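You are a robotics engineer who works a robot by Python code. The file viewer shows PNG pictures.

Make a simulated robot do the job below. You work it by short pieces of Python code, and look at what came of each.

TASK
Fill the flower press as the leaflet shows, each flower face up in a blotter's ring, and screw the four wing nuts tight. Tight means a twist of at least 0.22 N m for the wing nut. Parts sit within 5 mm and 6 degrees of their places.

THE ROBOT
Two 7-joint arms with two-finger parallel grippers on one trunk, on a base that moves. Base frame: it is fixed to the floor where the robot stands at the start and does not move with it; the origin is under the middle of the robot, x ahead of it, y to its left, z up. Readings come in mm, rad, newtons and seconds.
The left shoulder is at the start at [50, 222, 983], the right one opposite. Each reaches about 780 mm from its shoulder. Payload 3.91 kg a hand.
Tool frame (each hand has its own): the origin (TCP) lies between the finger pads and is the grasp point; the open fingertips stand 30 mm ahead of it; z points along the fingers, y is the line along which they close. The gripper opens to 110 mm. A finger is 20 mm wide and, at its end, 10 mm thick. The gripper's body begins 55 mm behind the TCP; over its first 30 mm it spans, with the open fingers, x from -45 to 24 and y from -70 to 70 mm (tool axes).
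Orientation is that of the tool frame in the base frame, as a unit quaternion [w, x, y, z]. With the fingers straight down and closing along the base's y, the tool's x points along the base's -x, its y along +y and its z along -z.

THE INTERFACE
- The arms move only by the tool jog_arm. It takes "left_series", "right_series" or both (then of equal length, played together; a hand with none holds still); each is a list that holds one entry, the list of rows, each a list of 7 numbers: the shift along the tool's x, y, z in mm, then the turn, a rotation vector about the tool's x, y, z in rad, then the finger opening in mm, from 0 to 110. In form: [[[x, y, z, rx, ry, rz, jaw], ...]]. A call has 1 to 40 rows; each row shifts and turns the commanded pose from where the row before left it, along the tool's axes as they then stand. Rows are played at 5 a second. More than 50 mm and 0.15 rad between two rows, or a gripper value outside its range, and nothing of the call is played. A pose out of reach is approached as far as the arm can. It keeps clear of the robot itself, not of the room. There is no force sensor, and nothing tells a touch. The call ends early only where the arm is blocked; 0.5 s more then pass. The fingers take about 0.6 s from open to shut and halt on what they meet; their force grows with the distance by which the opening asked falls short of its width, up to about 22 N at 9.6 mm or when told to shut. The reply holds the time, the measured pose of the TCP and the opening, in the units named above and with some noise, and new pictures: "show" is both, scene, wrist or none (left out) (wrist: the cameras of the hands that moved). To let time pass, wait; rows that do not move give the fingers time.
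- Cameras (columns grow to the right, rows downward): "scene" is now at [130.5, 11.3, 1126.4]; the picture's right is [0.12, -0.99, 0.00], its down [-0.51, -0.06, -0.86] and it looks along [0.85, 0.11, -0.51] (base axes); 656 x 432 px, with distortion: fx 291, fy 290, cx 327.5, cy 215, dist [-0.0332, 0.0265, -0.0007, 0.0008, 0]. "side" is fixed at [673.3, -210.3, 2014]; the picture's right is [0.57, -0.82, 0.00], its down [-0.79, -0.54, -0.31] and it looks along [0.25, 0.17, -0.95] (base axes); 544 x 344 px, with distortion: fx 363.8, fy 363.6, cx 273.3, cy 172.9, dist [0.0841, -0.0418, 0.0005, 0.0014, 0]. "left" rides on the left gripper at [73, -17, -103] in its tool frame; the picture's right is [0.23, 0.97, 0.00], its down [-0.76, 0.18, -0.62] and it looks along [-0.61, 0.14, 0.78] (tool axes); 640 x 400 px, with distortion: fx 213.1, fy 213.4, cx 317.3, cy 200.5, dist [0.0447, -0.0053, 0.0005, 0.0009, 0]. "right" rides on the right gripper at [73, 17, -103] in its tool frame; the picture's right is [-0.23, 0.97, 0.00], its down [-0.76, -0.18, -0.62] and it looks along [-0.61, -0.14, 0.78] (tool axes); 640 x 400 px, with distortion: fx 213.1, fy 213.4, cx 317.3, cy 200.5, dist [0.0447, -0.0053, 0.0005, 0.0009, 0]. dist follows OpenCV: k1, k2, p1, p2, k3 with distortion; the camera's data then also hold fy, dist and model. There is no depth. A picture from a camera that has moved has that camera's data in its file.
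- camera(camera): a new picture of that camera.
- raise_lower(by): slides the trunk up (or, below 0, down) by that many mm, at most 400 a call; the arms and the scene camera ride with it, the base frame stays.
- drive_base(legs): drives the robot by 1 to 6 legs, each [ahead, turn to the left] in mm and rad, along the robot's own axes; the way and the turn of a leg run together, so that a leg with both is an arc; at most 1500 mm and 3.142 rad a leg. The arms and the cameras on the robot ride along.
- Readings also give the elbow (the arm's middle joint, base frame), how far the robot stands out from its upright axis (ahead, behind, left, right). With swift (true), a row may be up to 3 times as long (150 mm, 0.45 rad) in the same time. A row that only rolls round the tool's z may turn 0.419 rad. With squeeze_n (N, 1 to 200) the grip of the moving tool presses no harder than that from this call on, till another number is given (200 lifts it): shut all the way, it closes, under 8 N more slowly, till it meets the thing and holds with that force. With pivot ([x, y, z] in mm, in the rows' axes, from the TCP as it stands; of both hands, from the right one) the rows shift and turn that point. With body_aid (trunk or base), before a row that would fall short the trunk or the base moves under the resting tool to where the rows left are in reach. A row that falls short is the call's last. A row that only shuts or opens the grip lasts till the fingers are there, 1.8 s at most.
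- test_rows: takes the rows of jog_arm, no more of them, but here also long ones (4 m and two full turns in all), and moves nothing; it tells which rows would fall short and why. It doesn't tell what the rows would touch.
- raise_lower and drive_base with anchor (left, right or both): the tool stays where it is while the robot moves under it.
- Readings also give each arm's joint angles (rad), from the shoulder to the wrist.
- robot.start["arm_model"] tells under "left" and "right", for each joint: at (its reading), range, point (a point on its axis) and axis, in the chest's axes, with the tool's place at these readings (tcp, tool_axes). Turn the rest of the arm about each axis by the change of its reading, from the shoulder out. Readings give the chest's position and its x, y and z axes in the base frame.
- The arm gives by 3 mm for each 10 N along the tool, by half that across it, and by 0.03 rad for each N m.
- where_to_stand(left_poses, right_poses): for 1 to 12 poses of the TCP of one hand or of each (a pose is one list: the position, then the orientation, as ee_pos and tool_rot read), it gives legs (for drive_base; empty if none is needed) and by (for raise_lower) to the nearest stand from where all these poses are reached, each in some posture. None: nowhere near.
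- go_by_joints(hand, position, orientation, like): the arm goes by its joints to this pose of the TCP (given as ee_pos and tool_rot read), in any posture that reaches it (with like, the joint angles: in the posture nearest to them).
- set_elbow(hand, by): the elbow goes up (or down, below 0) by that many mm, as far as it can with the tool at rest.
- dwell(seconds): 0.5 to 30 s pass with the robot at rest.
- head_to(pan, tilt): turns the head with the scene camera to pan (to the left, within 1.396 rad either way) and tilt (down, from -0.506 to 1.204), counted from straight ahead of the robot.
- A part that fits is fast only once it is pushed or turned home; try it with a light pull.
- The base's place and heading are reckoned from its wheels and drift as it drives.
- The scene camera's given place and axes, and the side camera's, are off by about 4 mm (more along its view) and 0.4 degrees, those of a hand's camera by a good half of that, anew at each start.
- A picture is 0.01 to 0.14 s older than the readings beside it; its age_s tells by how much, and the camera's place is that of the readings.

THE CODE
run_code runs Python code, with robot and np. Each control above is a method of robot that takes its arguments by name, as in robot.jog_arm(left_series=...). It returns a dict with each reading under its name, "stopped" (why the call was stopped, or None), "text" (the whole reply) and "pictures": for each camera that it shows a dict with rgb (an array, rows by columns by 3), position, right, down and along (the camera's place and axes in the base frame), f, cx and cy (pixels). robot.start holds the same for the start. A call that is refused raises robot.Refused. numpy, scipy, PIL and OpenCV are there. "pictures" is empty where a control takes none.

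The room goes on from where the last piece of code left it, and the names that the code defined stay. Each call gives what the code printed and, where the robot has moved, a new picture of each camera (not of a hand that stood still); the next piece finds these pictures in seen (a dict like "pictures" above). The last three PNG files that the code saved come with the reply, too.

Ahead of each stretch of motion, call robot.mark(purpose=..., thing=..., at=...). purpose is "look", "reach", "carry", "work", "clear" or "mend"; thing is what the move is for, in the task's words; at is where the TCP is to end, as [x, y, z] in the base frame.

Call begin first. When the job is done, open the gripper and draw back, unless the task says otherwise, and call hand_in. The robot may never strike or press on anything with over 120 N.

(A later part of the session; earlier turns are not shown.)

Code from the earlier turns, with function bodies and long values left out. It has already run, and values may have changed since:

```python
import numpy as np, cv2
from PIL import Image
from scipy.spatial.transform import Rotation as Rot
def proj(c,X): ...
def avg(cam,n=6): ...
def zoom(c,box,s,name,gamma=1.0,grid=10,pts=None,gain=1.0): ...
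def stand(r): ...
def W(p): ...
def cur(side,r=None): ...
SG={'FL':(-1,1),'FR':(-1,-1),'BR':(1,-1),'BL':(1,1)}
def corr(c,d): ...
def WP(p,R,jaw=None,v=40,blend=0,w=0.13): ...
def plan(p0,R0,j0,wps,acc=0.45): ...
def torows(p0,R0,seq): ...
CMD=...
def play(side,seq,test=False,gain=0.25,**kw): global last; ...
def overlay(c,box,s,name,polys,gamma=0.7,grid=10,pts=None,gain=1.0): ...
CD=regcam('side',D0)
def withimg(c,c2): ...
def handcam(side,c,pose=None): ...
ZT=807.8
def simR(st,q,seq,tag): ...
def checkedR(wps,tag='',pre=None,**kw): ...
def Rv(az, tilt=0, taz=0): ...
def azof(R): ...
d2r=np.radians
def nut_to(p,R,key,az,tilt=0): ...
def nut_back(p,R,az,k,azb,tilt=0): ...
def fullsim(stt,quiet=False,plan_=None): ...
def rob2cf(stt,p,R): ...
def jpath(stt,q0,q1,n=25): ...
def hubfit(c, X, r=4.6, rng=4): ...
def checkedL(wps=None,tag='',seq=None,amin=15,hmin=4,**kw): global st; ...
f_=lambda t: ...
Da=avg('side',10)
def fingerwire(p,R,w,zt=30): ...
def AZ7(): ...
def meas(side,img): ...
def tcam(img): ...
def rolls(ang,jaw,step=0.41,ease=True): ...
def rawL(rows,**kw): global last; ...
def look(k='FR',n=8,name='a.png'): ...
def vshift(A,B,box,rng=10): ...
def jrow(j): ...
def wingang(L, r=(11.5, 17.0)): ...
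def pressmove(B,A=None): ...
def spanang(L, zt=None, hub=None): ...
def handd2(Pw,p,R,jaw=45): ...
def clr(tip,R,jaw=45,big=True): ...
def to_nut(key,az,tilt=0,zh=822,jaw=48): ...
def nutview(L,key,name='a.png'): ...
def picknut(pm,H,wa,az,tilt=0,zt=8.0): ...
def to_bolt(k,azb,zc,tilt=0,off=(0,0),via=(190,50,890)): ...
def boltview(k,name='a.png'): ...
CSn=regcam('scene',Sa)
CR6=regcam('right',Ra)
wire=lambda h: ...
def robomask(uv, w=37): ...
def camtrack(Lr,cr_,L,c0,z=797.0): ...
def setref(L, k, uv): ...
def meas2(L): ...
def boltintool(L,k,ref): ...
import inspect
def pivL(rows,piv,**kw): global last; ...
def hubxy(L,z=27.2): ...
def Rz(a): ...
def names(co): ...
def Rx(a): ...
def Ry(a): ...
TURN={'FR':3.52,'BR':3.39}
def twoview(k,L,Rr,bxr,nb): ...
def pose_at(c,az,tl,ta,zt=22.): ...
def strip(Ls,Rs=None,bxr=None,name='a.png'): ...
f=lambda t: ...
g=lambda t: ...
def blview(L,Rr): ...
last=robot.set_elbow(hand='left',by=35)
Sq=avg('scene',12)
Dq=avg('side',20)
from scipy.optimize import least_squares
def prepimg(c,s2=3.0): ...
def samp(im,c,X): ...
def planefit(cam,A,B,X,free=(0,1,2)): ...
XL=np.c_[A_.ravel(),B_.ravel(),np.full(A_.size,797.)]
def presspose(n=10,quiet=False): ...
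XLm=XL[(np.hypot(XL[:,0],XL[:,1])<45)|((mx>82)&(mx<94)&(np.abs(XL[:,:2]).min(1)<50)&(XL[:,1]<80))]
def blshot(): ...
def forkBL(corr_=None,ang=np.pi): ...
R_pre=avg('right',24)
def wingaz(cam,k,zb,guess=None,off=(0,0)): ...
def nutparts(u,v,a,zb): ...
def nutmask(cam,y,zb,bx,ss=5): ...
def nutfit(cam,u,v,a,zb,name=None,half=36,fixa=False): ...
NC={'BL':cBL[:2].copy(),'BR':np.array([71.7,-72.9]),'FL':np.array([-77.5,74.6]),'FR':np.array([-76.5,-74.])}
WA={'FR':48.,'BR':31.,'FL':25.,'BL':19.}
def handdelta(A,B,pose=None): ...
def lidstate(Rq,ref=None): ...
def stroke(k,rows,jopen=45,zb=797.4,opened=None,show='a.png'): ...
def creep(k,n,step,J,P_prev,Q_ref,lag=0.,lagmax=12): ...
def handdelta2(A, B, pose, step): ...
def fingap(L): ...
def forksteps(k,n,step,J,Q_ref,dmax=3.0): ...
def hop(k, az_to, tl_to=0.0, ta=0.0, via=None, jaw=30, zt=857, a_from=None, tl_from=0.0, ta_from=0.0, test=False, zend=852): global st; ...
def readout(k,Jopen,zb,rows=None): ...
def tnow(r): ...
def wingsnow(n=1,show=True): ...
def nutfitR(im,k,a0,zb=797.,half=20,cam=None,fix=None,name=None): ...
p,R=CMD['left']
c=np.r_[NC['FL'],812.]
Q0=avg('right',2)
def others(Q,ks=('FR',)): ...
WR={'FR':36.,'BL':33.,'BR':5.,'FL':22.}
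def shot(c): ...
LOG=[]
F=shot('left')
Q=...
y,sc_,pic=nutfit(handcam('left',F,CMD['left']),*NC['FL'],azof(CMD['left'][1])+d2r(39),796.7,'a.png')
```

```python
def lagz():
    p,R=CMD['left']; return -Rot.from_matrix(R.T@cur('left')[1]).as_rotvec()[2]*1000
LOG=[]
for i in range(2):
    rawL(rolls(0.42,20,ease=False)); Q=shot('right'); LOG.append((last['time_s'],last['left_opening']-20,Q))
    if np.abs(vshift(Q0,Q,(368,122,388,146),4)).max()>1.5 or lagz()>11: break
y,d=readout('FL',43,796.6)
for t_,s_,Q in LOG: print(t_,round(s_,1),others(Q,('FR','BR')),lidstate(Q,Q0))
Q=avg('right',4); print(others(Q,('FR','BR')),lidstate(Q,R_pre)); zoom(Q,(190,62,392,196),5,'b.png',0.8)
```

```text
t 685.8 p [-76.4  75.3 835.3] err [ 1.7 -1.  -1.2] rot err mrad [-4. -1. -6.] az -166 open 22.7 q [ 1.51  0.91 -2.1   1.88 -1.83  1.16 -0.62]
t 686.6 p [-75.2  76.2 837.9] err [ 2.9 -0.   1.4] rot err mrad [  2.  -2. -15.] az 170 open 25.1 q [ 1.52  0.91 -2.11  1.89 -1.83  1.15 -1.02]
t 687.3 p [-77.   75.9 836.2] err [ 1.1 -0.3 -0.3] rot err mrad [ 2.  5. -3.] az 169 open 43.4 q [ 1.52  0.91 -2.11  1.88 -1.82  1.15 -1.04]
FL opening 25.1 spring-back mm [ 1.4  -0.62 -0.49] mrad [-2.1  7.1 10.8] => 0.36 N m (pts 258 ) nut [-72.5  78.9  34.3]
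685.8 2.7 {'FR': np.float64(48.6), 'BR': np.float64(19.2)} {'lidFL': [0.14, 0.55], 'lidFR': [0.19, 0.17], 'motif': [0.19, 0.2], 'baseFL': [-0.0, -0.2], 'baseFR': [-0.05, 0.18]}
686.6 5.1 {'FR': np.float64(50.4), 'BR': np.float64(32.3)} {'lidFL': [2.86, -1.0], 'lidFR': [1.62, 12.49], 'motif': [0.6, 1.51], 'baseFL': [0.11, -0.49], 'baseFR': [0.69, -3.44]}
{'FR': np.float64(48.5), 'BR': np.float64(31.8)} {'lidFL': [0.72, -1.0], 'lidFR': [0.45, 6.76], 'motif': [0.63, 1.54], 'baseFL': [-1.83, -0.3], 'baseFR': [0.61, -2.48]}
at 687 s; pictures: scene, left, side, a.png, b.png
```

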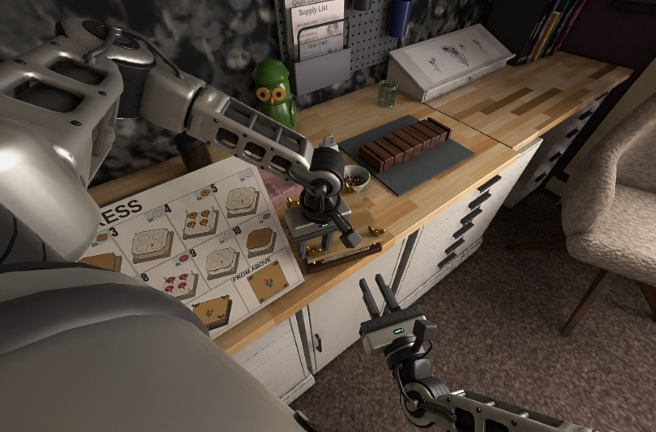

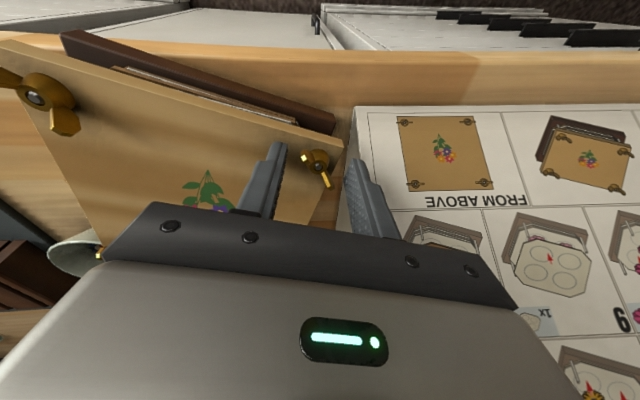

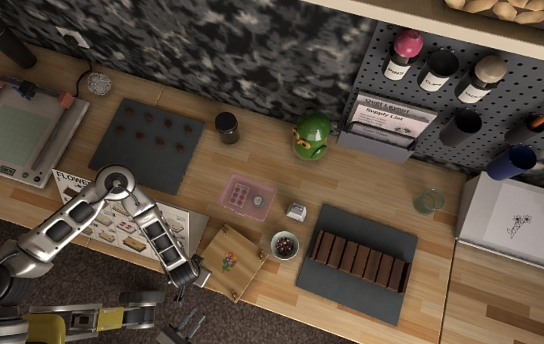

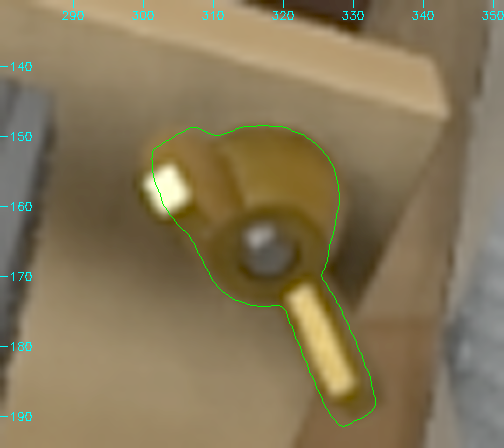

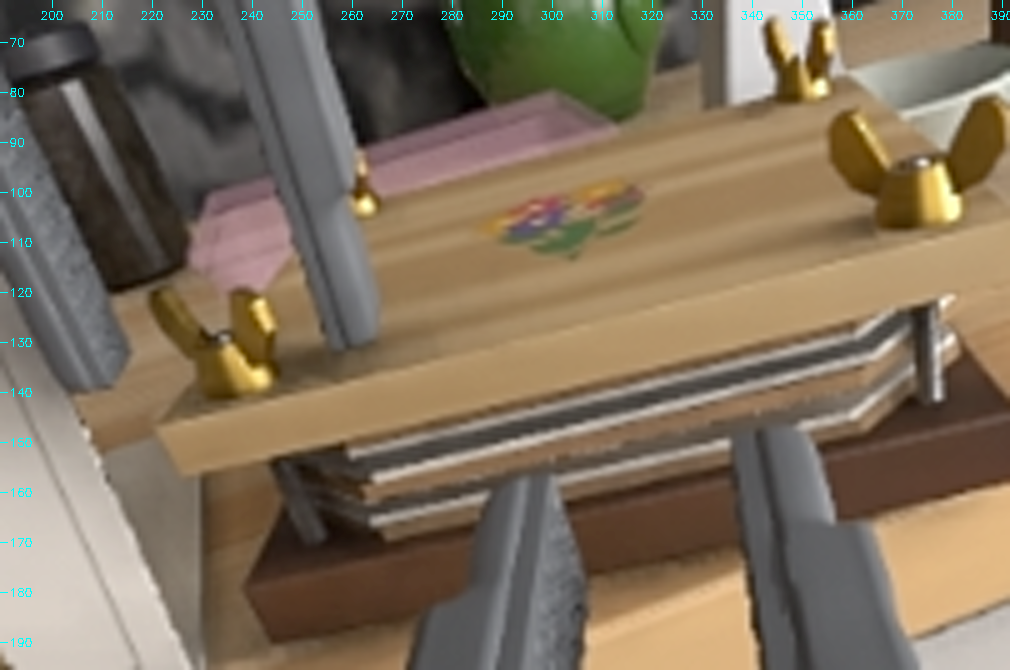

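```python
S_=avg('scene',10); D_=avg('side',16); Q=avg('right',8)
Image.fromarray(np.concatenate([zoom(x,(175,195,315,315),5,'a.png',0.8) for x in (Dq,D_)],1)).save('a.png')
Image.fromarray(np.concatenate([zoom(x,(265,155,400,290),5,'b.png',0.8) for x in (Sq,S_)],1)).save('b.png')
print('bowl side',vshift(Da,D_,(272,230,302,262),4),vshift(Dq,D_,(276,230,302,262),4),'leaflet',vshift(Da,D_,(100,225,150,255),3))
Image.fromarray(np.clip(Q['rgb'],0,255).astype(np.uint8)).resize((1280,800)).save('c.png')
XM=XL[np.hypot(XL[:,0],XL[:,1])<45]
def pressfit(S_,D_=None,y0=(0,0,0)):
    out=[]
    for cam,A,B,X in ((CSn,CSn,S_,XLm),)+(((CD,Dq2,D_,XLm),) if D_ is not None else ()):
        best=None
        for s2 in (6,3):
            a,b=[cv2.GaussianBlur(prepimg(x,s2),(0,0),s2/4) for x in (A,B)]; ref=samp(a,cam,X); f=lambda y:(samp(b,cam,X@Rz(y[2]*0.01).T+[y[0],y[1],0])-ref).ravel()/0.05
            st_=[np.array(y0,float)*[1,1,1.745]+d+0.01 for d in ([0,0,0],[3,3,3],[-3,3,-3],[3,-3,-3],[-3,-3,3])] if best is None else [best.x]
            best=min((least_squares(f,y,loss='cauchy') for y in st_),key=lambda s:s.cost)
        out.append(best.x*[1,1,0.573])
    out[0][:2]-=planefit(CSn,CSn,S_,XT2,(0,1)); return out
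XT2=np.array([[u,v,742.] for u in np.arange(-115,40,3.) for v in np.arange(-420,-200,3.)])
print([o.round(1) for o in pressfit(S_,None,(-17,-17,-15))])
```

```text
bowl side [-0.  0.] [0.01 0.01] leaflet [0.11 0.11]
[array([-21.7, -18.5, -17.7])]
at 687 s; pictures: a.png, b.png, c.png
```

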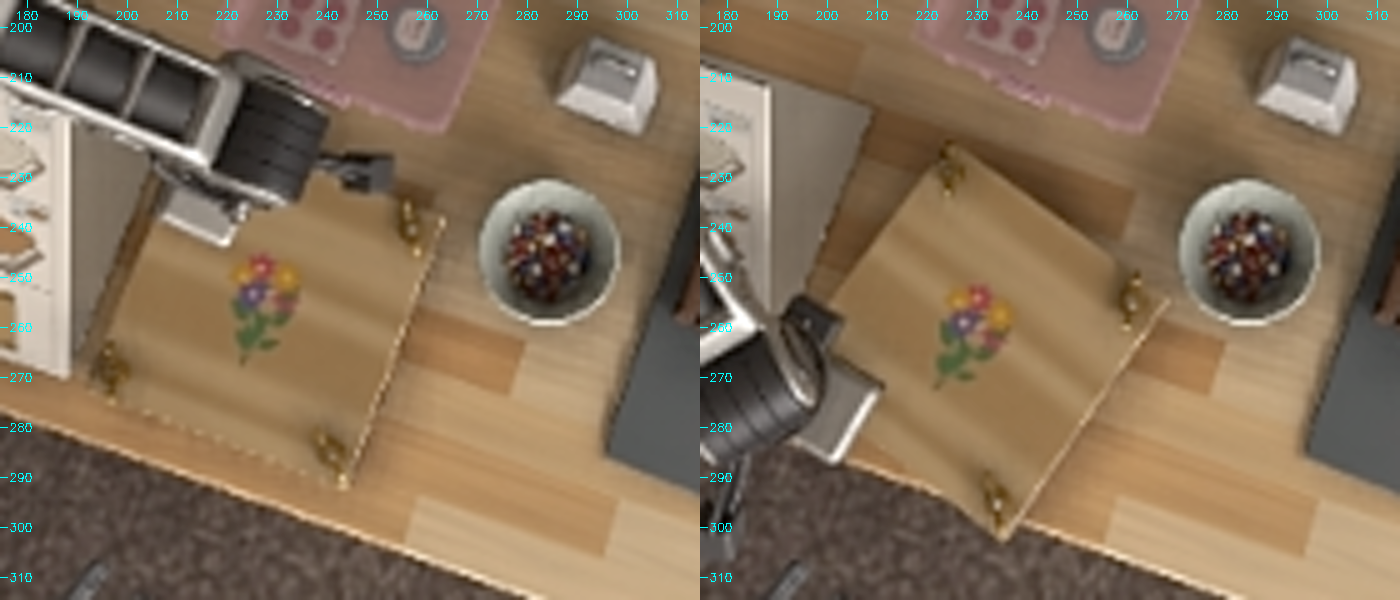

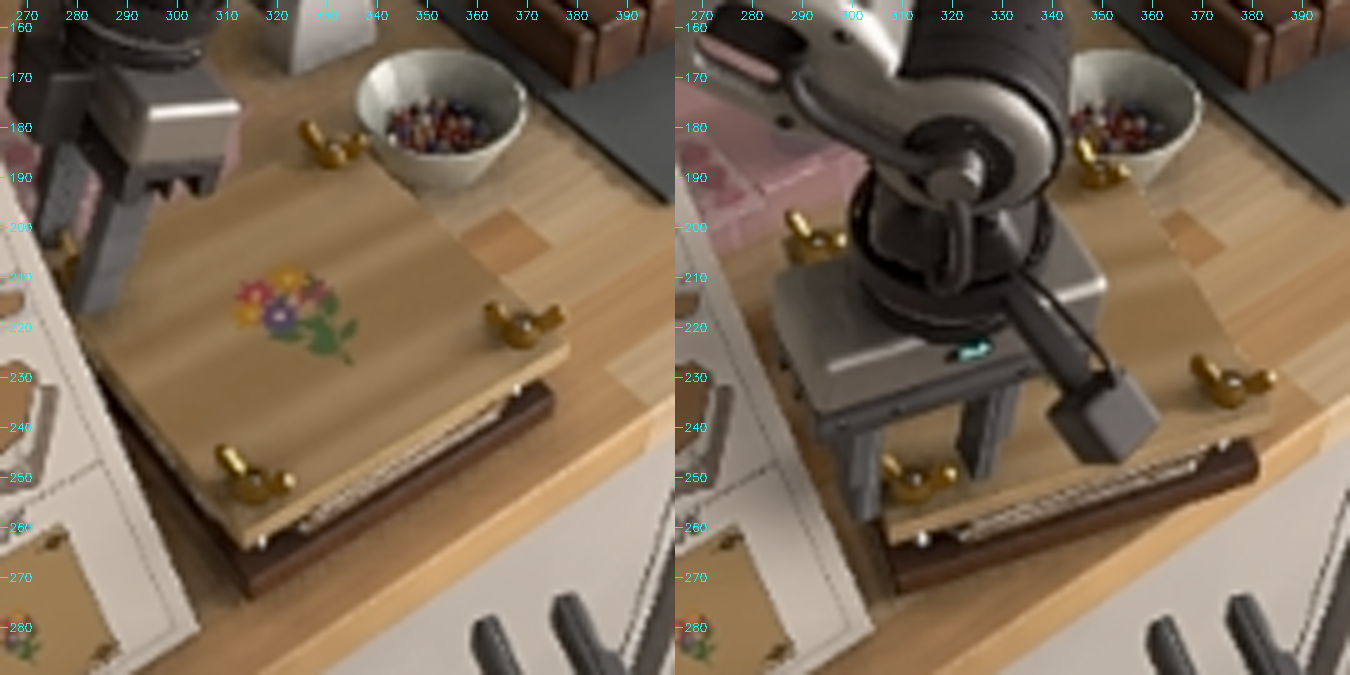

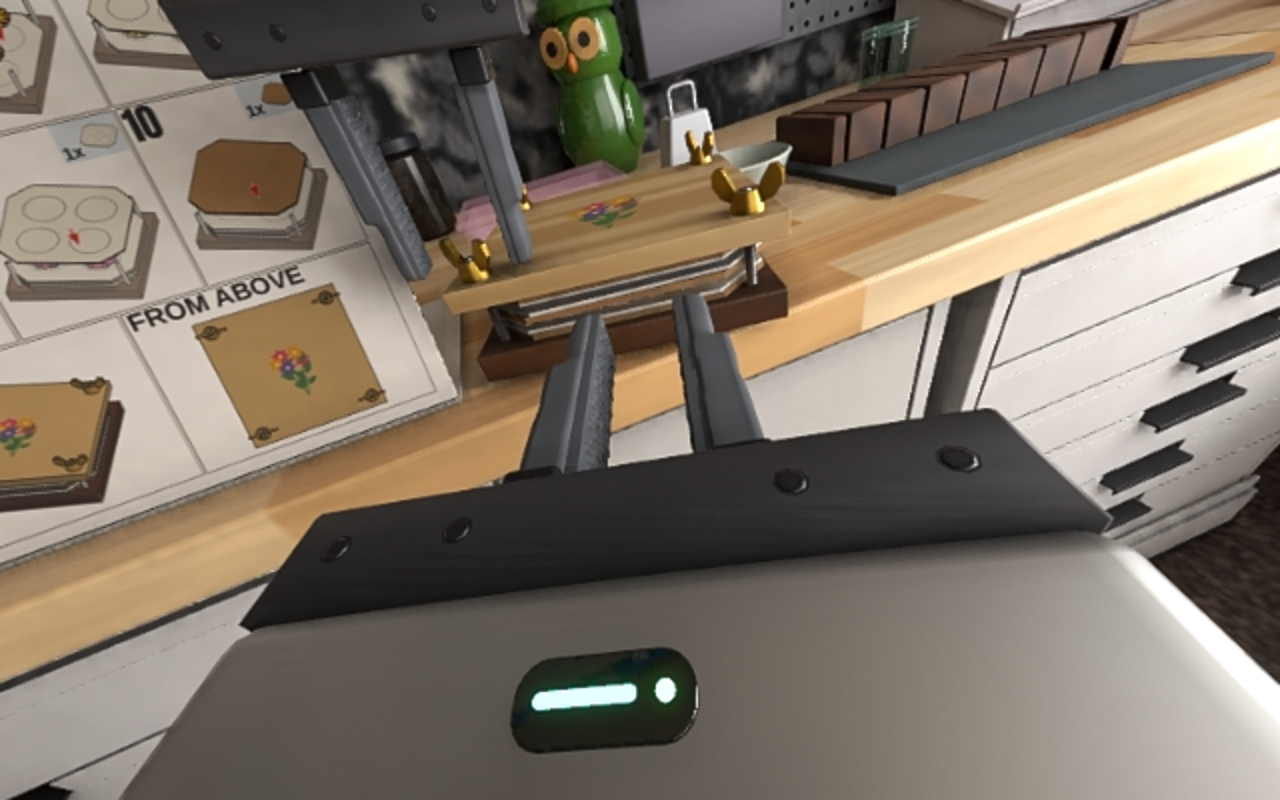

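```python
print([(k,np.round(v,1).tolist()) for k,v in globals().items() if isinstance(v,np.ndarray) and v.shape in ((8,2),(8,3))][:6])
def pw(X,P): return np.array(X,float)@Rz(d2r(P[2])).T+[P[0],P[1],0]
def sqr(h,z): return np.array([[h,h,z],[h,-h,z],[-h,-h,z],[-h,h,z]],float)
def octo(h,c,z): return np.array([[h,c,z],[h,-c,z],[c,-h,z],[-c,-h,z],[-h,-c,z],[-h,c,z],[-c,h,z],[c,h,z]],float)
PP=np.array([-21.7,-18.5,-17.7]); Q=avg('right',20); cr=withimg(CR6,Q)
overlay(cr,(212,62,404,196),7,'a.png',[pw(sqr(88,796.8),PP),pw(sqr(88,784.8)[2:],PP),pw(sqr(88,742)[2:],PP),pw(sqr(88,756)[2:],PP),pw(octo(78,52,771)[3:7],PP)],pts=pw([[74*a,74*b,ZT] for a in (1,-1) for b in (1,-1)],PP),gamma=0.8)
Lq=avg('left',12); cl=handcam('left',Lq,CMD['left']); overlay(cl,(0,20,360,190),4,'b.png',[pw(sqr(88,796.8),PP),pw(sqr(88,756)[2:],PP),pw(octo(78,52,771)[3:7],PP)],gamma=0.7,grid=20)
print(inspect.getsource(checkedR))
```

```text
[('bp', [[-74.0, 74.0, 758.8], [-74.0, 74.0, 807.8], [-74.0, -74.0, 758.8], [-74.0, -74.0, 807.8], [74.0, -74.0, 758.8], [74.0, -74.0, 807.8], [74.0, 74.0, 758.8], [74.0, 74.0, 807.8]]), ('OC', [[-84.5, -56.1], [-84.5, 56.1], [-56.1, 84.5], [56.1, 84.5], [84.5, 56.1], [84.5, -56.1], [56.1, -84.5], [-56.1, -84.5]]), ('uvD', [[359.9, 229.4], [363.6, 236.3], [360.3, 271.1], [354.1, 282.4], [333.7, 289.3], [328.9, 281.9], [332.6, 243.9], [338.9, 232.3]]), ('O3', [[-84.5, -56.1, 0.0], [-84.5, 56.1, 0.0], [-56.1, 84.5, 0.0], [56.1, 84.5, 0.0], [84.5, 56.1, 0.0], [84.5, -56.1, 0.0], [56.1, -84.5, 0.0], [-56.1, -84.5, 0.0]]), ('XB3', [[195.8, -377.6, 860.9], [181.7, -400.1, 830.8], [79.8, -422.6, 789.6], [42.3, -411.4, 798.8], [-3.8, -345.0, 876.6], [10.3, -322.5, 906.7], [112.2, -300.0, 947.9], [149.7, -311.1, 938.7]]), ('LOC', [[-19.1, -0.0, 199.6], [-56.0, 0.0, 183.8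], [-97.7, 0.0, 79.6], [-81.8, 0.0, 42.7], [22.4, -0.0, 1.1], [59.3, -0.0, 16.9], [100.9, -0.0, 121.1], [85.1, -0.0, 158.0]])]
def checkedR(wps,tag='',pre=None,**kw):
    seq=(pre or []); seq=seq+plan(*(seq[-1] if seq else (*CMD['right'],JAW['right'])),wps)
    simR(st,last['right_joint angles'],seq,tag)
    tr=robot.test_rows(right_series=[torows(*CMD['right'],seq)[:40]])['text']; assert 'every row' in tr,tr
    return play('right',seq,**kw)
at 687 s; pictures: a.png, b.png
```

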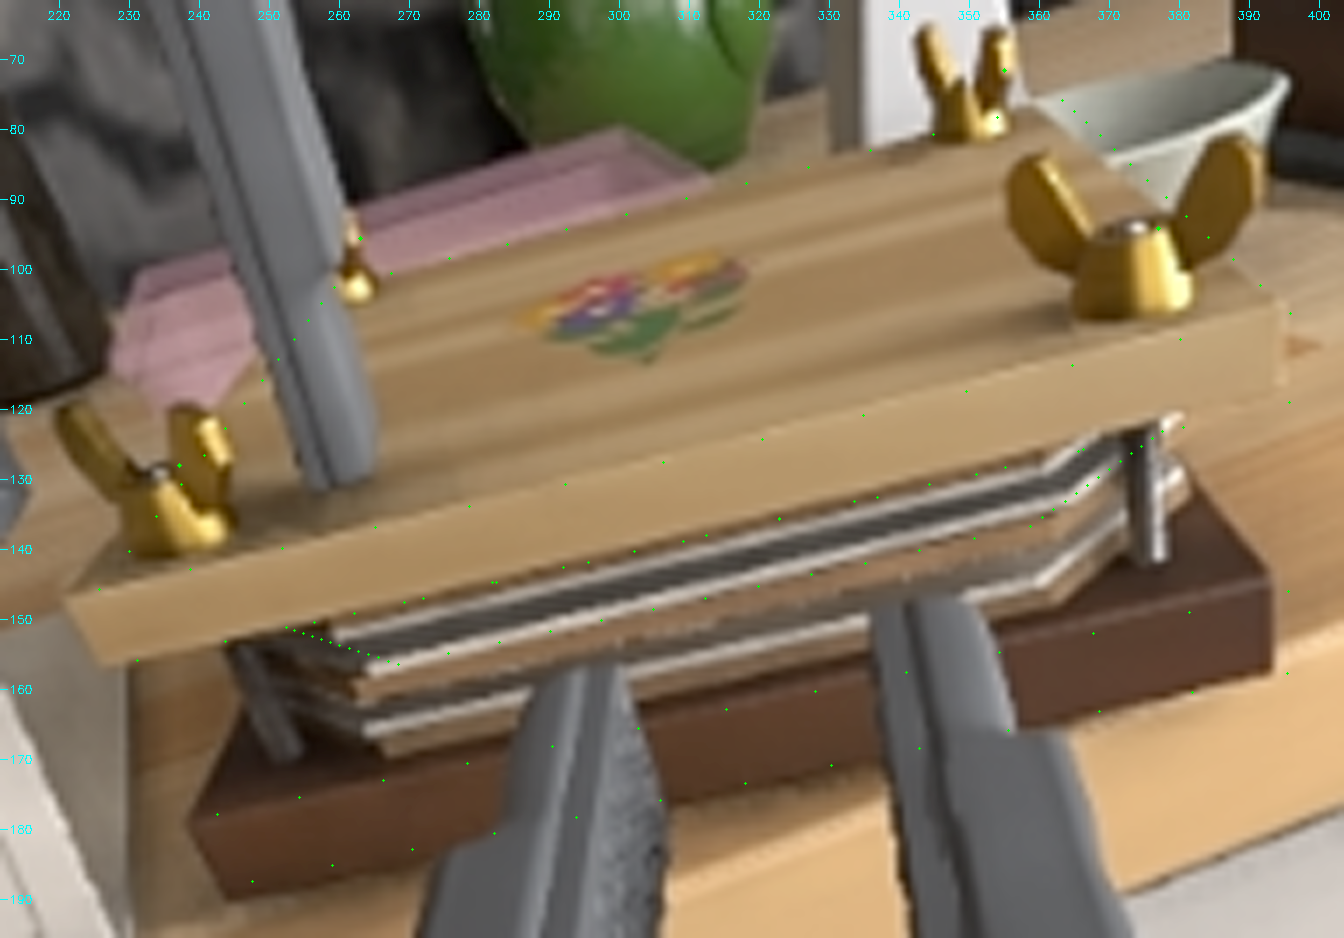

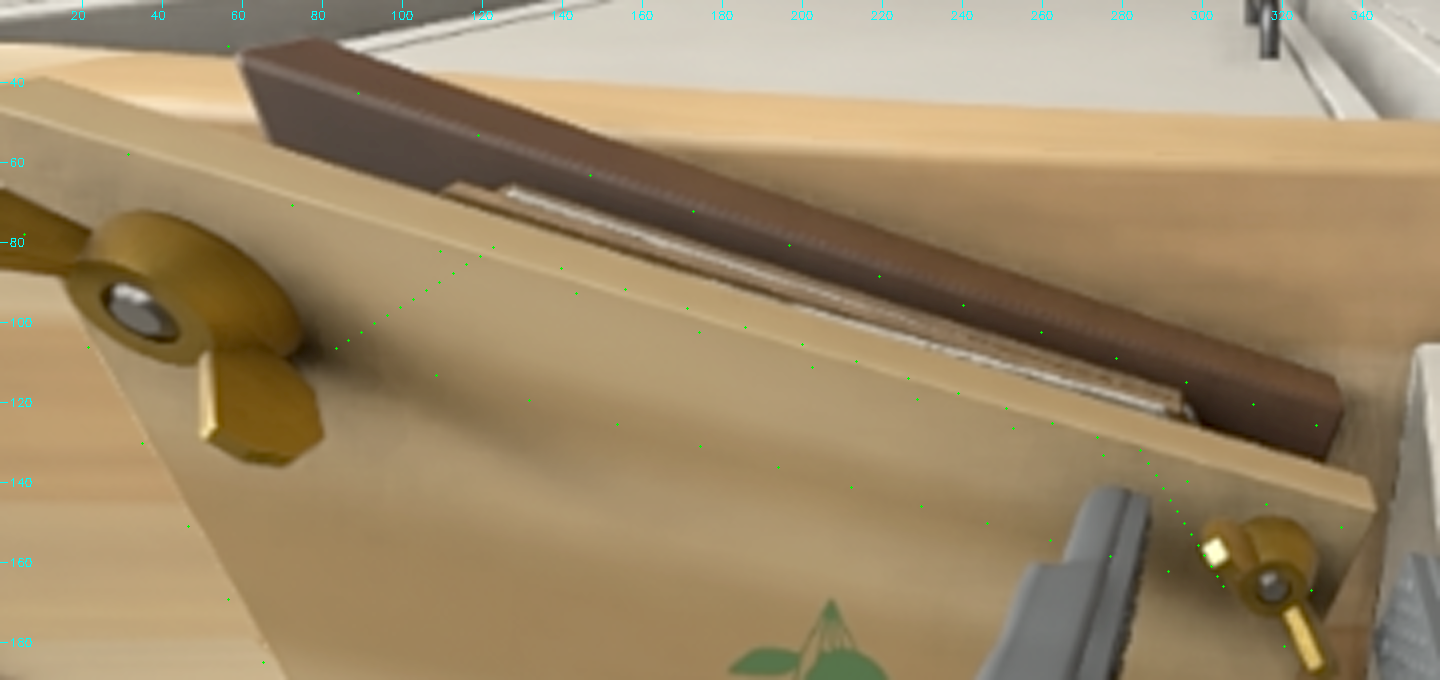

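```python
def pressfitR(Q,cam,P0):
    # bolt tips / nut tops, by hand-picked pixels, give the press pose
    pass
uv=np.array([[234.3,129.2],[373.6,94.3],[349.3,73.6]]); Bp=np.array([[-74,74,ZT],[-74,-74,ZT],[74,-74,ZT]])
uv0=np.array([[237.0,129.3]])
s=least_squares(lambda y:np.r_[(proj(cr,pw(Bp,y))-uv-[0.6,0]).ravel()[[0,2,4]],(y-PP)/[3,3,1.5]*0.4],PP); PP=s.x; print(PP.round(1),s.fun.round(1)); print('nuts',pw([[74*SG[k][0],74*SG[k][1],0] for k in ('FL','FR','BL','BR')],PP).round(1))
def Rh(az,tilt):
    z=np.array([np.cos(az)*np.cos(tilt),np.sin(az)*np.cos(tilt),-np.sin(tilt)]); x=np.array([np.cos(az)*np.sin(tilt),np.sin(az)*np.sin(tilt),np.cos(tilt)]); return np.c_[x,np.cross(z,x),z]
Rr_=Rh(d2r(-19),d2r(11)); ct=pw([[-75,-2,796.7]],PP)[0]; pr=ct+10*Rr_[:,0]-30*Rr_[:,2]; print('TCP',pr.round(1))
p,R=CMD['right']; print(meas('right',Q)[0].round(1), p.round(1))
wR=[WP(pr+[-40,12,12],Rr_,6,v=25,blend=20),WP(pr+[0,0,7],Rr_,0,v=15)]
seq=plan(p,R,23,wR); st=stand(last); simR(st,last['right_joint angles'],seq,'steady'); print(robot.test_rows(right_series=[torows(p,R,seq+[(pr-[0,0,3],Rr_,0.)])])['text'])
def handpts(p,R,jaw,side):
    g=1 if side=='right' else -1; P=[]
    for lo,hi in (([-11,jaw/2,-55],[11,jaw/2+17,30]),([-11,-jaw/2-17,-55],[11,-jaw/2,30]),([-45,-70,-90],[24,70,-55]),([-30,-70,-112],[26,70,-55]),([-47,-40,-160],[40,40,-105])):
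        P.append(np.stack(np.meshgrid(*[np.linspace(a,b,max(2,int((b-a)/8)+1)) for a,b in zip(lo,hi)]),-1).reshape(-1,3))
    sp=np.random.RandomState(0).randn(150,3); sp/=np.linalg.norm(sp,axis=1)[:,None]; P+=[sp*24+[81,19*g,-112],sp*20+[62,15*g,-135]]
    return np.concatenate(P)@R.T+p
HR=handpts(pr,Rr_,0,'right')
for k,tl_,ta in (('FL',7,-140),('FL',4,-100),('FR',0,0),('BL',0,0),('BL',4,-50),('BR',0,0)):
    c=pw([[74*SG[k][0],74*SG[k][1],812]],PP)[0]; a_=list(range(60,-301,-20))
    print(k,tl_,'hands',[int(handd2(HR,*pose_at(c,d2r(a),d2r(tl_),d2r(ta),27.),43).min()) for a in a_])
    if k[1]=='L': print('   leaflet',[int(clr(c+3*Rv(d2r(a),d2r(tl_),d2r(ta))[:,2],Rv(d2r(a),d2r(tl_),d2r(ta)),43)) for a in a_])
print(a_)
```

```text
[-19.7 -14.4 -15.7] [-0.  -0.   0.1  0.3  0.5  0.5]
nuts [[ -70.9   76.9    0. ]
 [-111.   -65.6    0. ]
 [  71.6   36.8    0. ]
 [  31.5 -105.7    0. ]]
TCP [-118.5   13.   812.2]
[-217.2   30.4  796.9] [-217.2   30.   796.8]
steady rows 7 err 0.0 margin 0.34 dq 0.16 wrist r 260 [ 0.9  -0.06 -1.97  1.17 -0.94 -0.67 -0.97] [-534.   19. 1007.]
every row is in reach
FL 7 hands [30, 34, 22, 18, 19, 18, 21, 29, 31, 30, 34, 19, 13, 19, 18, 21, 29, 31, 30]
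   leaflet [33, 26, 19, 10, 3, 4, 6, 16, 12, 30, 26, 19, 10, 3, 4, 6, 17, 28, 33]
FL 4 hands [33, 35, 23, 18, 19, 18, 21, 29, 34, 33, 35, 23, 18, 19, 18, 21, 29, 34, 33]
   leaflet [34, 25, 8, 9, 3, 4, 6, 8, 8, 24, 27, 19, 9, 3, 4, 6, 9, 27, 34]
FR 0 hands [36, 25, 18, 14, 16, 15, 25, 37, 31, 36, 25, 18, 14, 16, 15, 19, 33, 42, 36]
BL 0 hands [105, 115, 129, 132, 121, 107, 107, 114, 111, 115, 128, 136, 128, 130, 119, 111, 114, 110, 105]
   leaflet [17, 10, 13, 6, 22, 19, 30, 30, 19, 8, 10, 13, 10, 28, 25, -1, -21, 0, 17]
BL 4 hands [110, 119, 133, 135, 125, 112, 111, 117, 115, 119, 128, 140, 133, 132, 121, 115, 117, 114, 110]
   leaflet [24, 18, 21, 13, 26, 29, 39, 41, 24, 13, 17, 21, 17, 34, 30, 2, -15, 4, 24]
BR 0 hands [114, 111, 105, 113, 128, 132, 124, 109, 106, 114, 112, 114, 126, 138, 129, 129, 121, 112, 114]
[60, 40, 20, 0, -20, -40, -60, -80, -100, -120, -140, -160, -180, -200, -220, -240, -260, -280, -300]
at 687 s; pictures: scene, side
```

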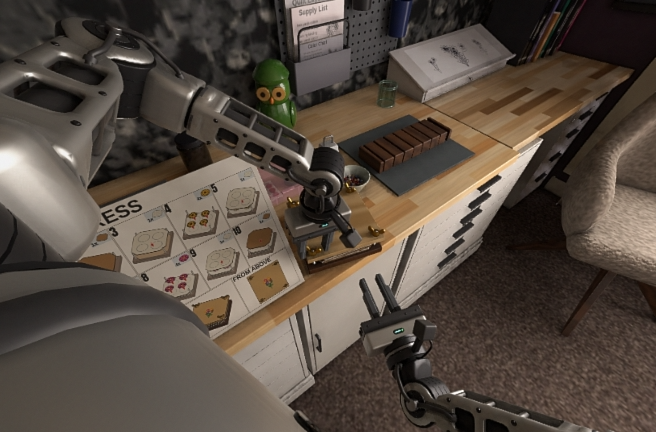

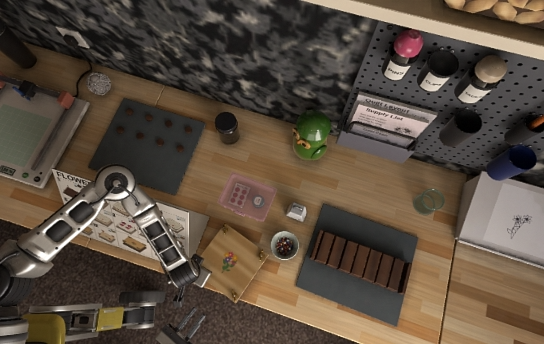

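```python
robot.mark(purpose='reach',thing='flower press',at=W(pr))
checkedR(wR,'steady',gain=0.0)
Q=avg('right',10); cq=handcam('right',Q,CMD['right']); PP=np.array([-20.3,-14.8,-16.3])
overlay(cq,(170,60,490,230),4,'a.png',[pw(sqr(90,796.7),PP)],pts=pw([[74*a,74*b,ZT] for a in (1,-1) for b in (1,-1)],PP),gamma=0.7,grid=20)
```

```text
steady rows 7 err 0.0 margin 0.34 dq 0.16 wrist r 260 [ 0.9  -0.06 -1.97  1.17 -0.94 -0.67 -0.97] [-534.   19. 1007.]
right t 689.2 stop None p [-117.7   15.   820.3] z [ 0.93 -0.32 -0.19] y [-0.33 -0.95 -0.  ] open 0.4 q [ 0.89 -0.06 -1.96  1.17 -0.95 -0.66 -0.98] elb [-538.   21. 1002.]
   rows 7 err [0.7 2.  1.1] [ 1.6 -5.4  0.4] mrad chest z 1197.2
at 689 s; pictures: scene, right, side, a.png
```

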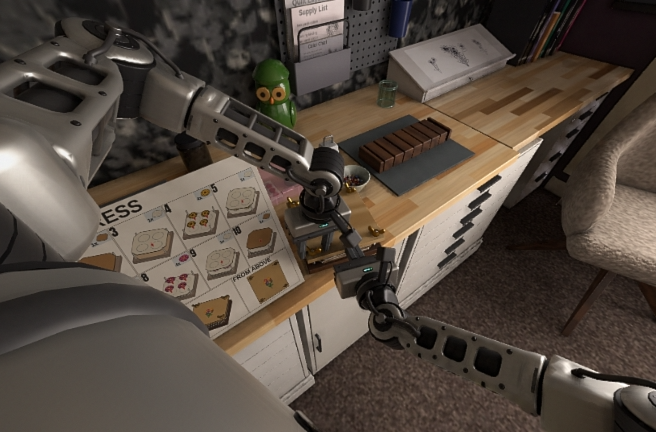

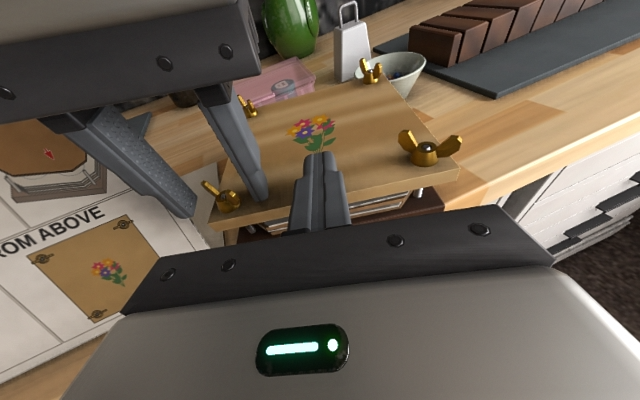

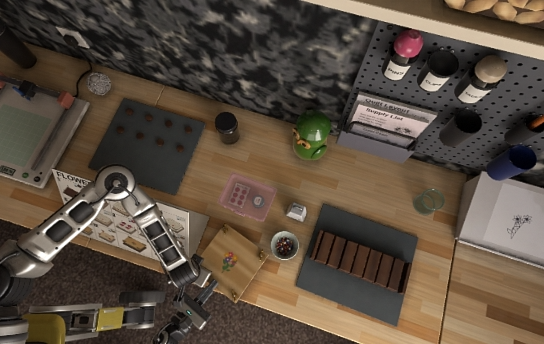

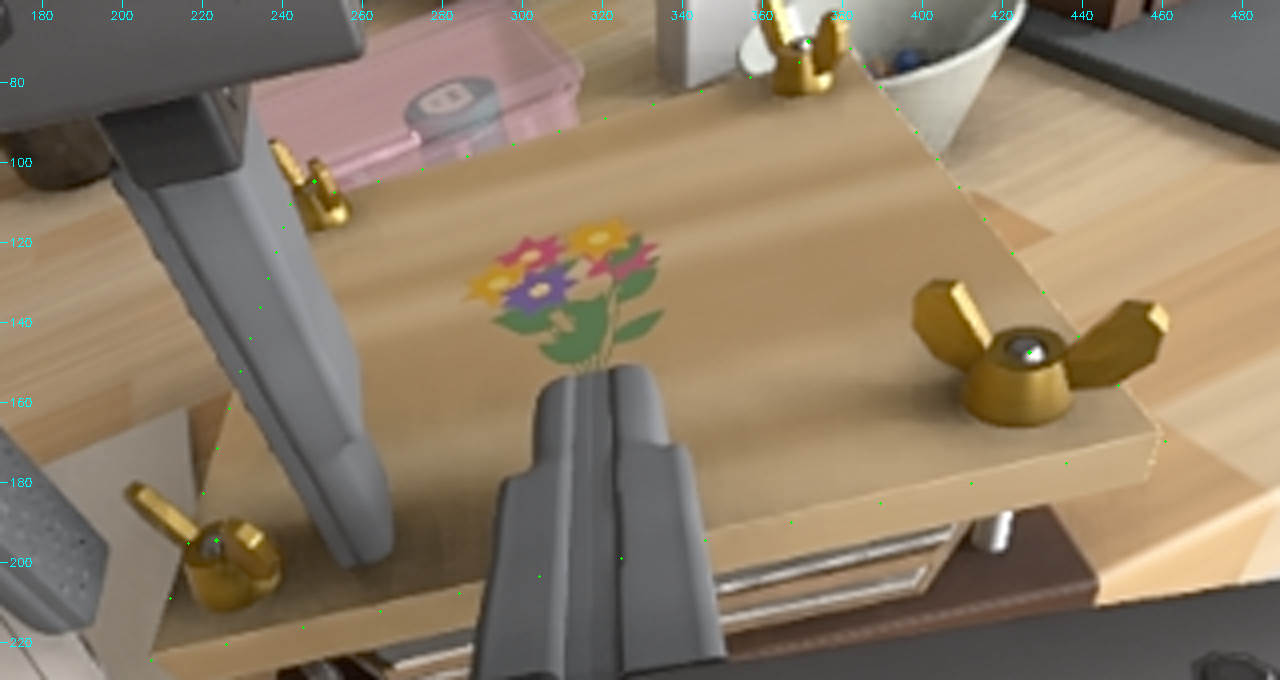

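```python
robot.mark(purpose='work',thing='flower press',at=W(pr))
p,R=CMD['right']; play('right',[(p-[0,0,3.5],R,0.),(p-[0,0,6.5],R,0.),(p-[0,0,9.3],R,0.)],gain=0.0)
Q2=avg('right',10)
def camshift(A,B,camA,X):
    a,b=prepimg(A),prepimg(B); ref=samp(a,camA,X); best=None
    for z0 in (-4,-6,-8):
        s=least_squares(lambda y:np.r_[(samp(b,corr(camA,y*[1,1,1,.002,.002,.002]),X)-ref).ravel()/0.05,y[3:]*0.3],[0.01,0.01,z0,0.01,0.01,0.01],loss='soft_l1'); best=s if best is None or s.cost<best.cost else best
    return best.x*[1,1,1,2,2,2]
g_=np.arange(-40,40,1.); XX=pw(np.array([[a,b,796.7] for a in g_ for b in g_ if a>-25]+[[a,b,796.7] for a in np.arange(-96,-84,1.) for b in np.r_[np.arange(-90,-25,2.),np.arange(50,90,2.)]]+[[a,b,796.7] for a in np.arange(-50,60,2.) for b in np.arange(-96,-84,1.)]),PP)
print(camshift(Q,Q2,cq,XX).round(2))
```

```text
right t 690.0 stop None p [-117.2   12.9  814.7] z [ 0.93 -0.32 -0.18] y [-0.33 -0.95 -0.  ] open 0.4 q [ 0.87 -0.07 -1.96  1.13 -1.01 -0.66 -0.92] elb [-534.   23. 1002.]
   rows 3 err [ 1.3 -0.   4.8] [ -3.9 -14.2   0.7] mrad chest z 1196.5
[ 1.01  1.71  1.46  0.22  0.43 -0.54]
at 690 s; pictures: scene, right, side
```

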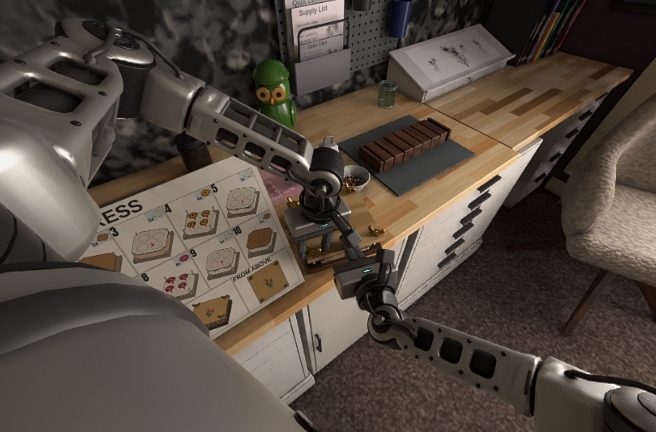

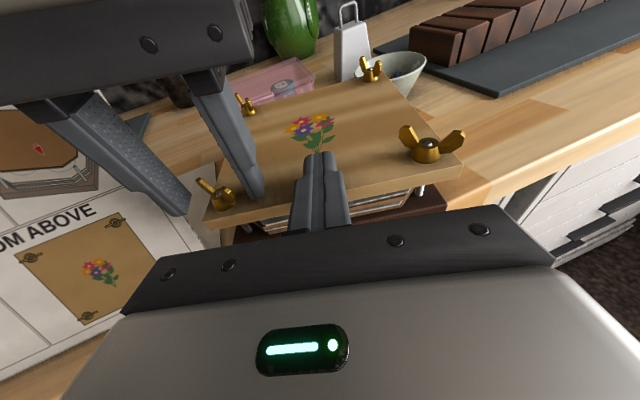

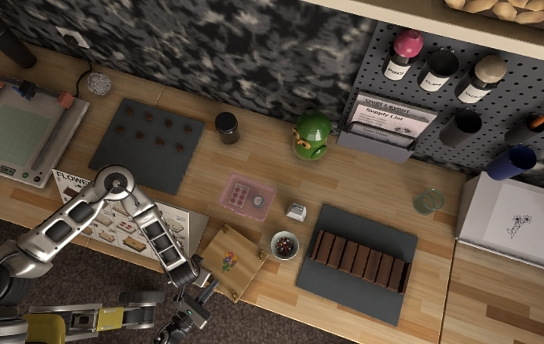

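```python
QH=Q2; CQ=handcam('right',QH,meas('right',QH))
def held(Q):
    return {nm:vshift(QH,Q,bx,6).tolist() for nm,bx in dict(bowl=(385,52,425,80),blocks=(415,20,470,66),motif=(290,112,336,148)).items()}
robot.mark(purpose='work',thing='wing nut',at=W(CMD['left'][0]+[2,0,0]))
p,R=CMD['left']; d=R.T@np.array([2.0,0.3,0]); NC['FL']=np.array([-73.8,78.5])
rawL([[d[0]/2,d[1]/2,d[2]/2,0,0,-0.12,36.],[d[0]/2,d[1]/2,d[2]/2,0,0,-0.12,30.]]+jrow(20))
F=avg('left',4); y,sc_,pic=nutfit(handcam('left',F,CMD['left']),*NC['FL'],d2r(214),796.6); print(y.round(1),np.degrees(azof(CMD['left'][1])))
for ang in (0.17,0.07,0.07):
    rawL(rolls(ang,20,ease=False)); F=avg('left',3); Q=shot('right'); y,sc_,pic=nutfit(handcam('left',F,CMD['left']),*NC['FL'],d2r(y[2]),796.6,'a.png',fixa=True)
    print('   spread',round(last['left_opening']-20,1),'lag',round(lagz()),'nut',y.round(1),held(Q))
    if last['left_opening']>27 or lagz()>24: break
```

```text
t 691.7 p [-73.8  76.2 837.5] err [ 2.3 -0.5  1. ] rot err mrad [-3. -2. -0.] az -177 open 20.4 q [ 1.54  0.9  -2.14  1.88 -1.81  1.15 -0.8 ]
[-72.8  78.6 215.9] -177.14812775741967
t 692.2 p [-73.9  76.7 837.7] err [2.2 0.1 1.2] rot err mrad [  1.  -1. -11.] az 174 open 22.4 q [ 1.55  0.91 -2.14  1.89 -1.81  1.14 -0.96]
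   spread 2.4 lag 11 nut [-72.9  78.4 212.4] {'bowl': [-0.18, 0.18], 'blocks': [-0.28, 0.27], 'motif': [-0.11, 0.13]}
t 692.7 p [-73.8  76.7 837.7] err [2.3 0.  1.2] rot err mrad [ -1.   5. -31.] az 171 open 24.5 q [ 1.55  0.91 -2.14  1.88 -1.81  1.14 -1.02]
   spread 4.5 lag 31 nut [-73.1  78.3 210.9] {'bowl': [-0.16, 0.13], 'blocks': [-0.28, 0.24], 'motif': [-0.11, 0.07]}
at 693 s; pictures: scene, left, side, a.png
```

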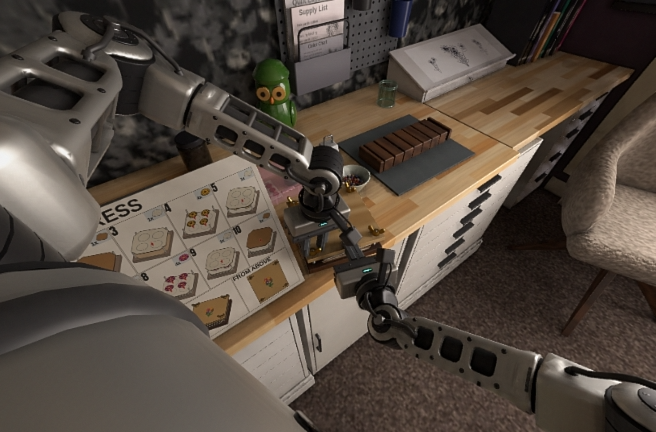

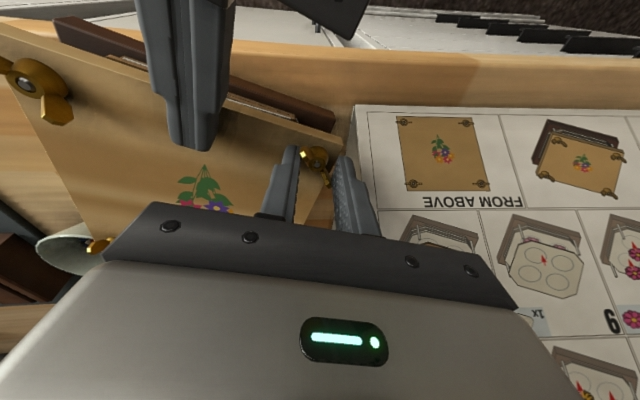

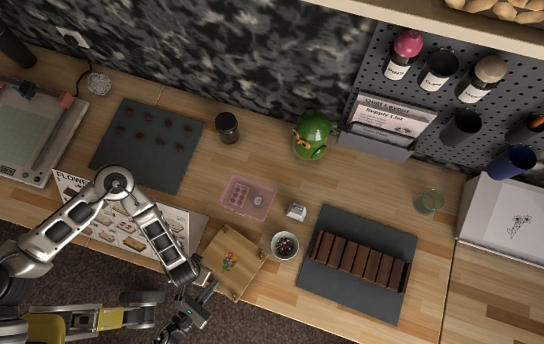

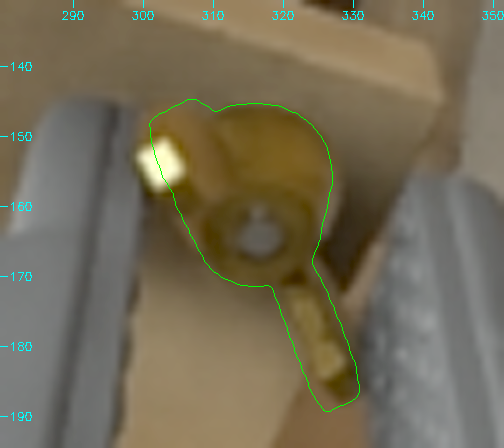

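```python
y,d=readout('FL',32,796.6); WA['FL']=y[2]; TURN['FL']=4.34
Q=avg('right',6); print(held(Q)); cq=withimg(CQ,Q)
for k,a0 in (('FR',32),('BR',15),('BL',30)):
    c=pw([[74*SG[k][0],74*SG[k][1],0]],PP)[0]; y,sc_,_=nutfit(cq,c[0],c[1],d2r(a0),797.,half=44 if k=='FR' else 22); print(k,c[:2].round(1),y.round(1),round(sc_,2)); WA[k]=y[2]
zoom(Q,(170,50,490,230),4,'b.png',0.7,grid=20)
```

```text
t 693.6 p [-73.5  76.7 837.1] err [ 2.6 -0.   0.6] rot err mrad [ 4. -1. -1.] az 169 open 32.4 q [ 1.55  0.91 -2.15  1.89 -1.82  1.13 -1.04]
FL opening 24.5 spring-back mm [-0.04  1.39  1.28] mrad [ 3.5 -3.6 29.9] => 1.00 N m (pts 236 ) nut [-73.   77.7  41.9]
{'bowl': [-0.04, 0.12], 'blocks': [-0.12, 0.18], 'motif': [-0.0, 0.12]}
FR [-112.1  -65.1] [-111.   -63.9   34.2] 0.9
BR [  30.  -106.6] [  27.7 -101.9   -0.1] 0.79
BL [71.5 35.5] [68.7 38.3 17.2] 0.87
at 694 s; pictures: scene, left, side, a.png, b.png
```

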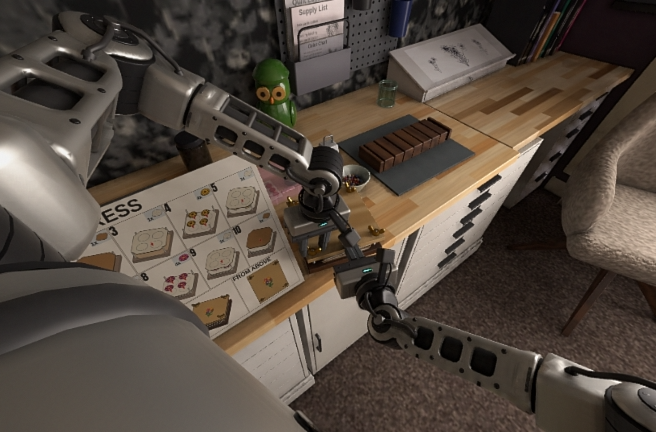

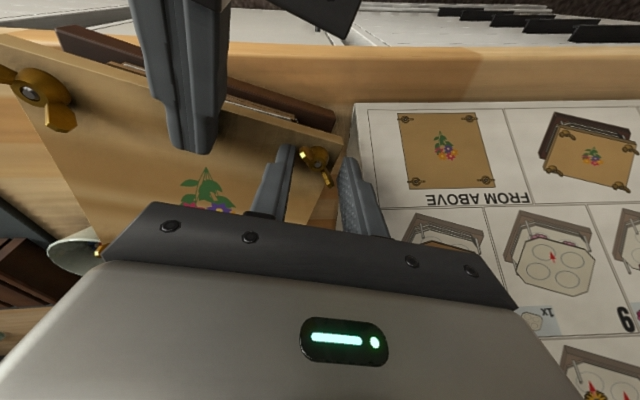

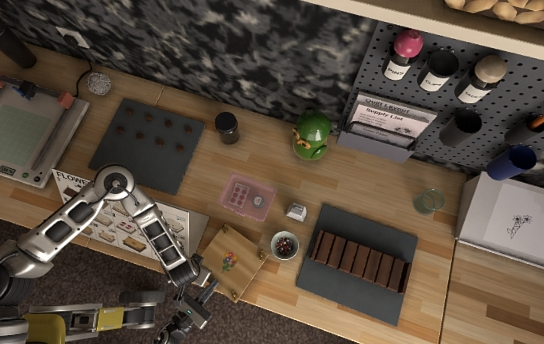

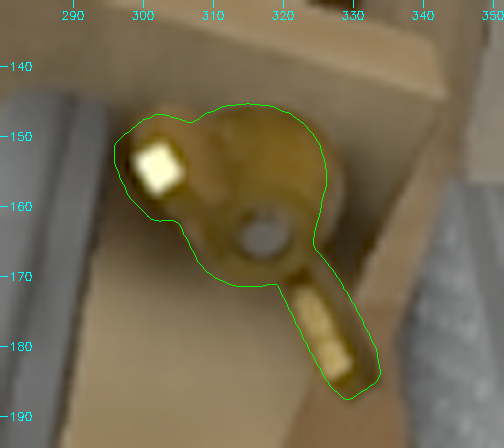

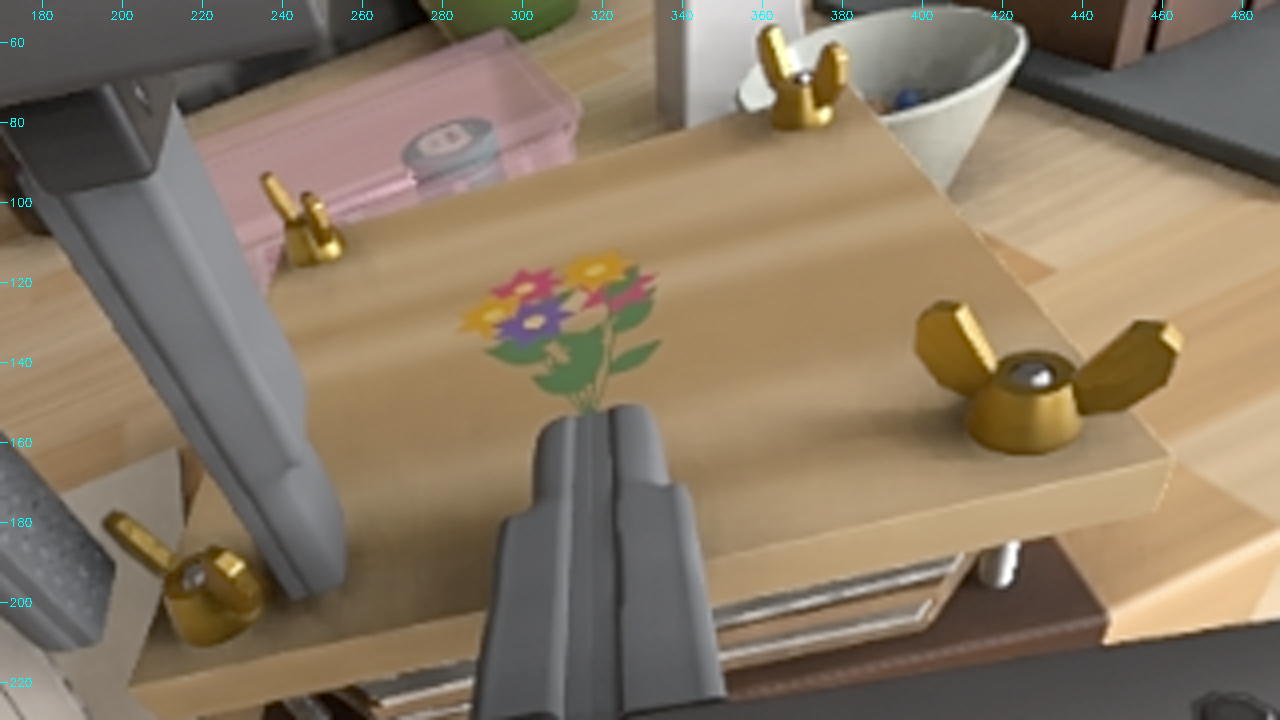

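```python
WA['FL']=34.; HR=handpts(*meas('right',Q),0,'right')
src=inspect.getsource(hop).replace("    if test: return r\n","    hh=min(handd2(HR,*s_).min() for s_ in seq); print('hands apart',round(hh)); tr=robot.test_rows(left_series=[rows.tolist()])['text']; print(tr[:300])\n    if test: return r\n    assert hh>8 and 'every row' in tr\n"); exec(src)
NC.update(BL=np.array([69.5,38.]),BR=np.array([28.,-103.5]),FR=np.array([-114.,-61.5]))
robot.mark(purpose='reach',thing='wing nut',at=W(np.array([71,36,841.])))
hop('BL',d2r(17),d2r(4),d2r(-50),a_from=d2r(169-360),tl_from=d2r(7),ta_from=d2r(-140),via=[(-35,40,862),(25,15,862)],jaw=24,zt=858,zend=853)
Lq=avg('left',6); y,sc_,_=nutfit(handcam('left',Lq,CMD['left']),*NC['BL'],d2r(17),798.2,'a.png'); print(y.round(1),sc_)
Q=avg('right',6); print(held(Q)); zoom(Q,(205,45,295,125),8,'b.png',0.7)
```

```text
to BL   rows 17 err 0.0 arm 33/33 hand 16/18 margin 0.43(j3) dq 0.06 q7 -1.0..1.8 [ 1.49  0.99 -1.99  1.33 -1.45  1.15  1.84] [  58.  282. 1174.]
max step 15.2 0.29
hands apart 21
every row is in reach
left t 697.3 stop None p [ 72.6  36.6 853.5] z [-0.05  0.05 -1.  ] y [ 0.29 -0.95 -0.07] open 24.4 q [ 1.47  0.99 -1.97  1.32 -1.45  1.15  1.83] elb [  56.  283. 1169.]
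   rows 17 err [1.3 0.8 0.6] [0.9 4.9 1.7] mrad chest z 1197.9
[70.3 38.7 20.1] 0.6090980172157288
{'bowl': [0.14, 0.06], 'blocks': [0.15, 0.07], 'motif': [0.19, -0.06]}
at 697 s; pictures: scene, left, side, a.png, b.png
```

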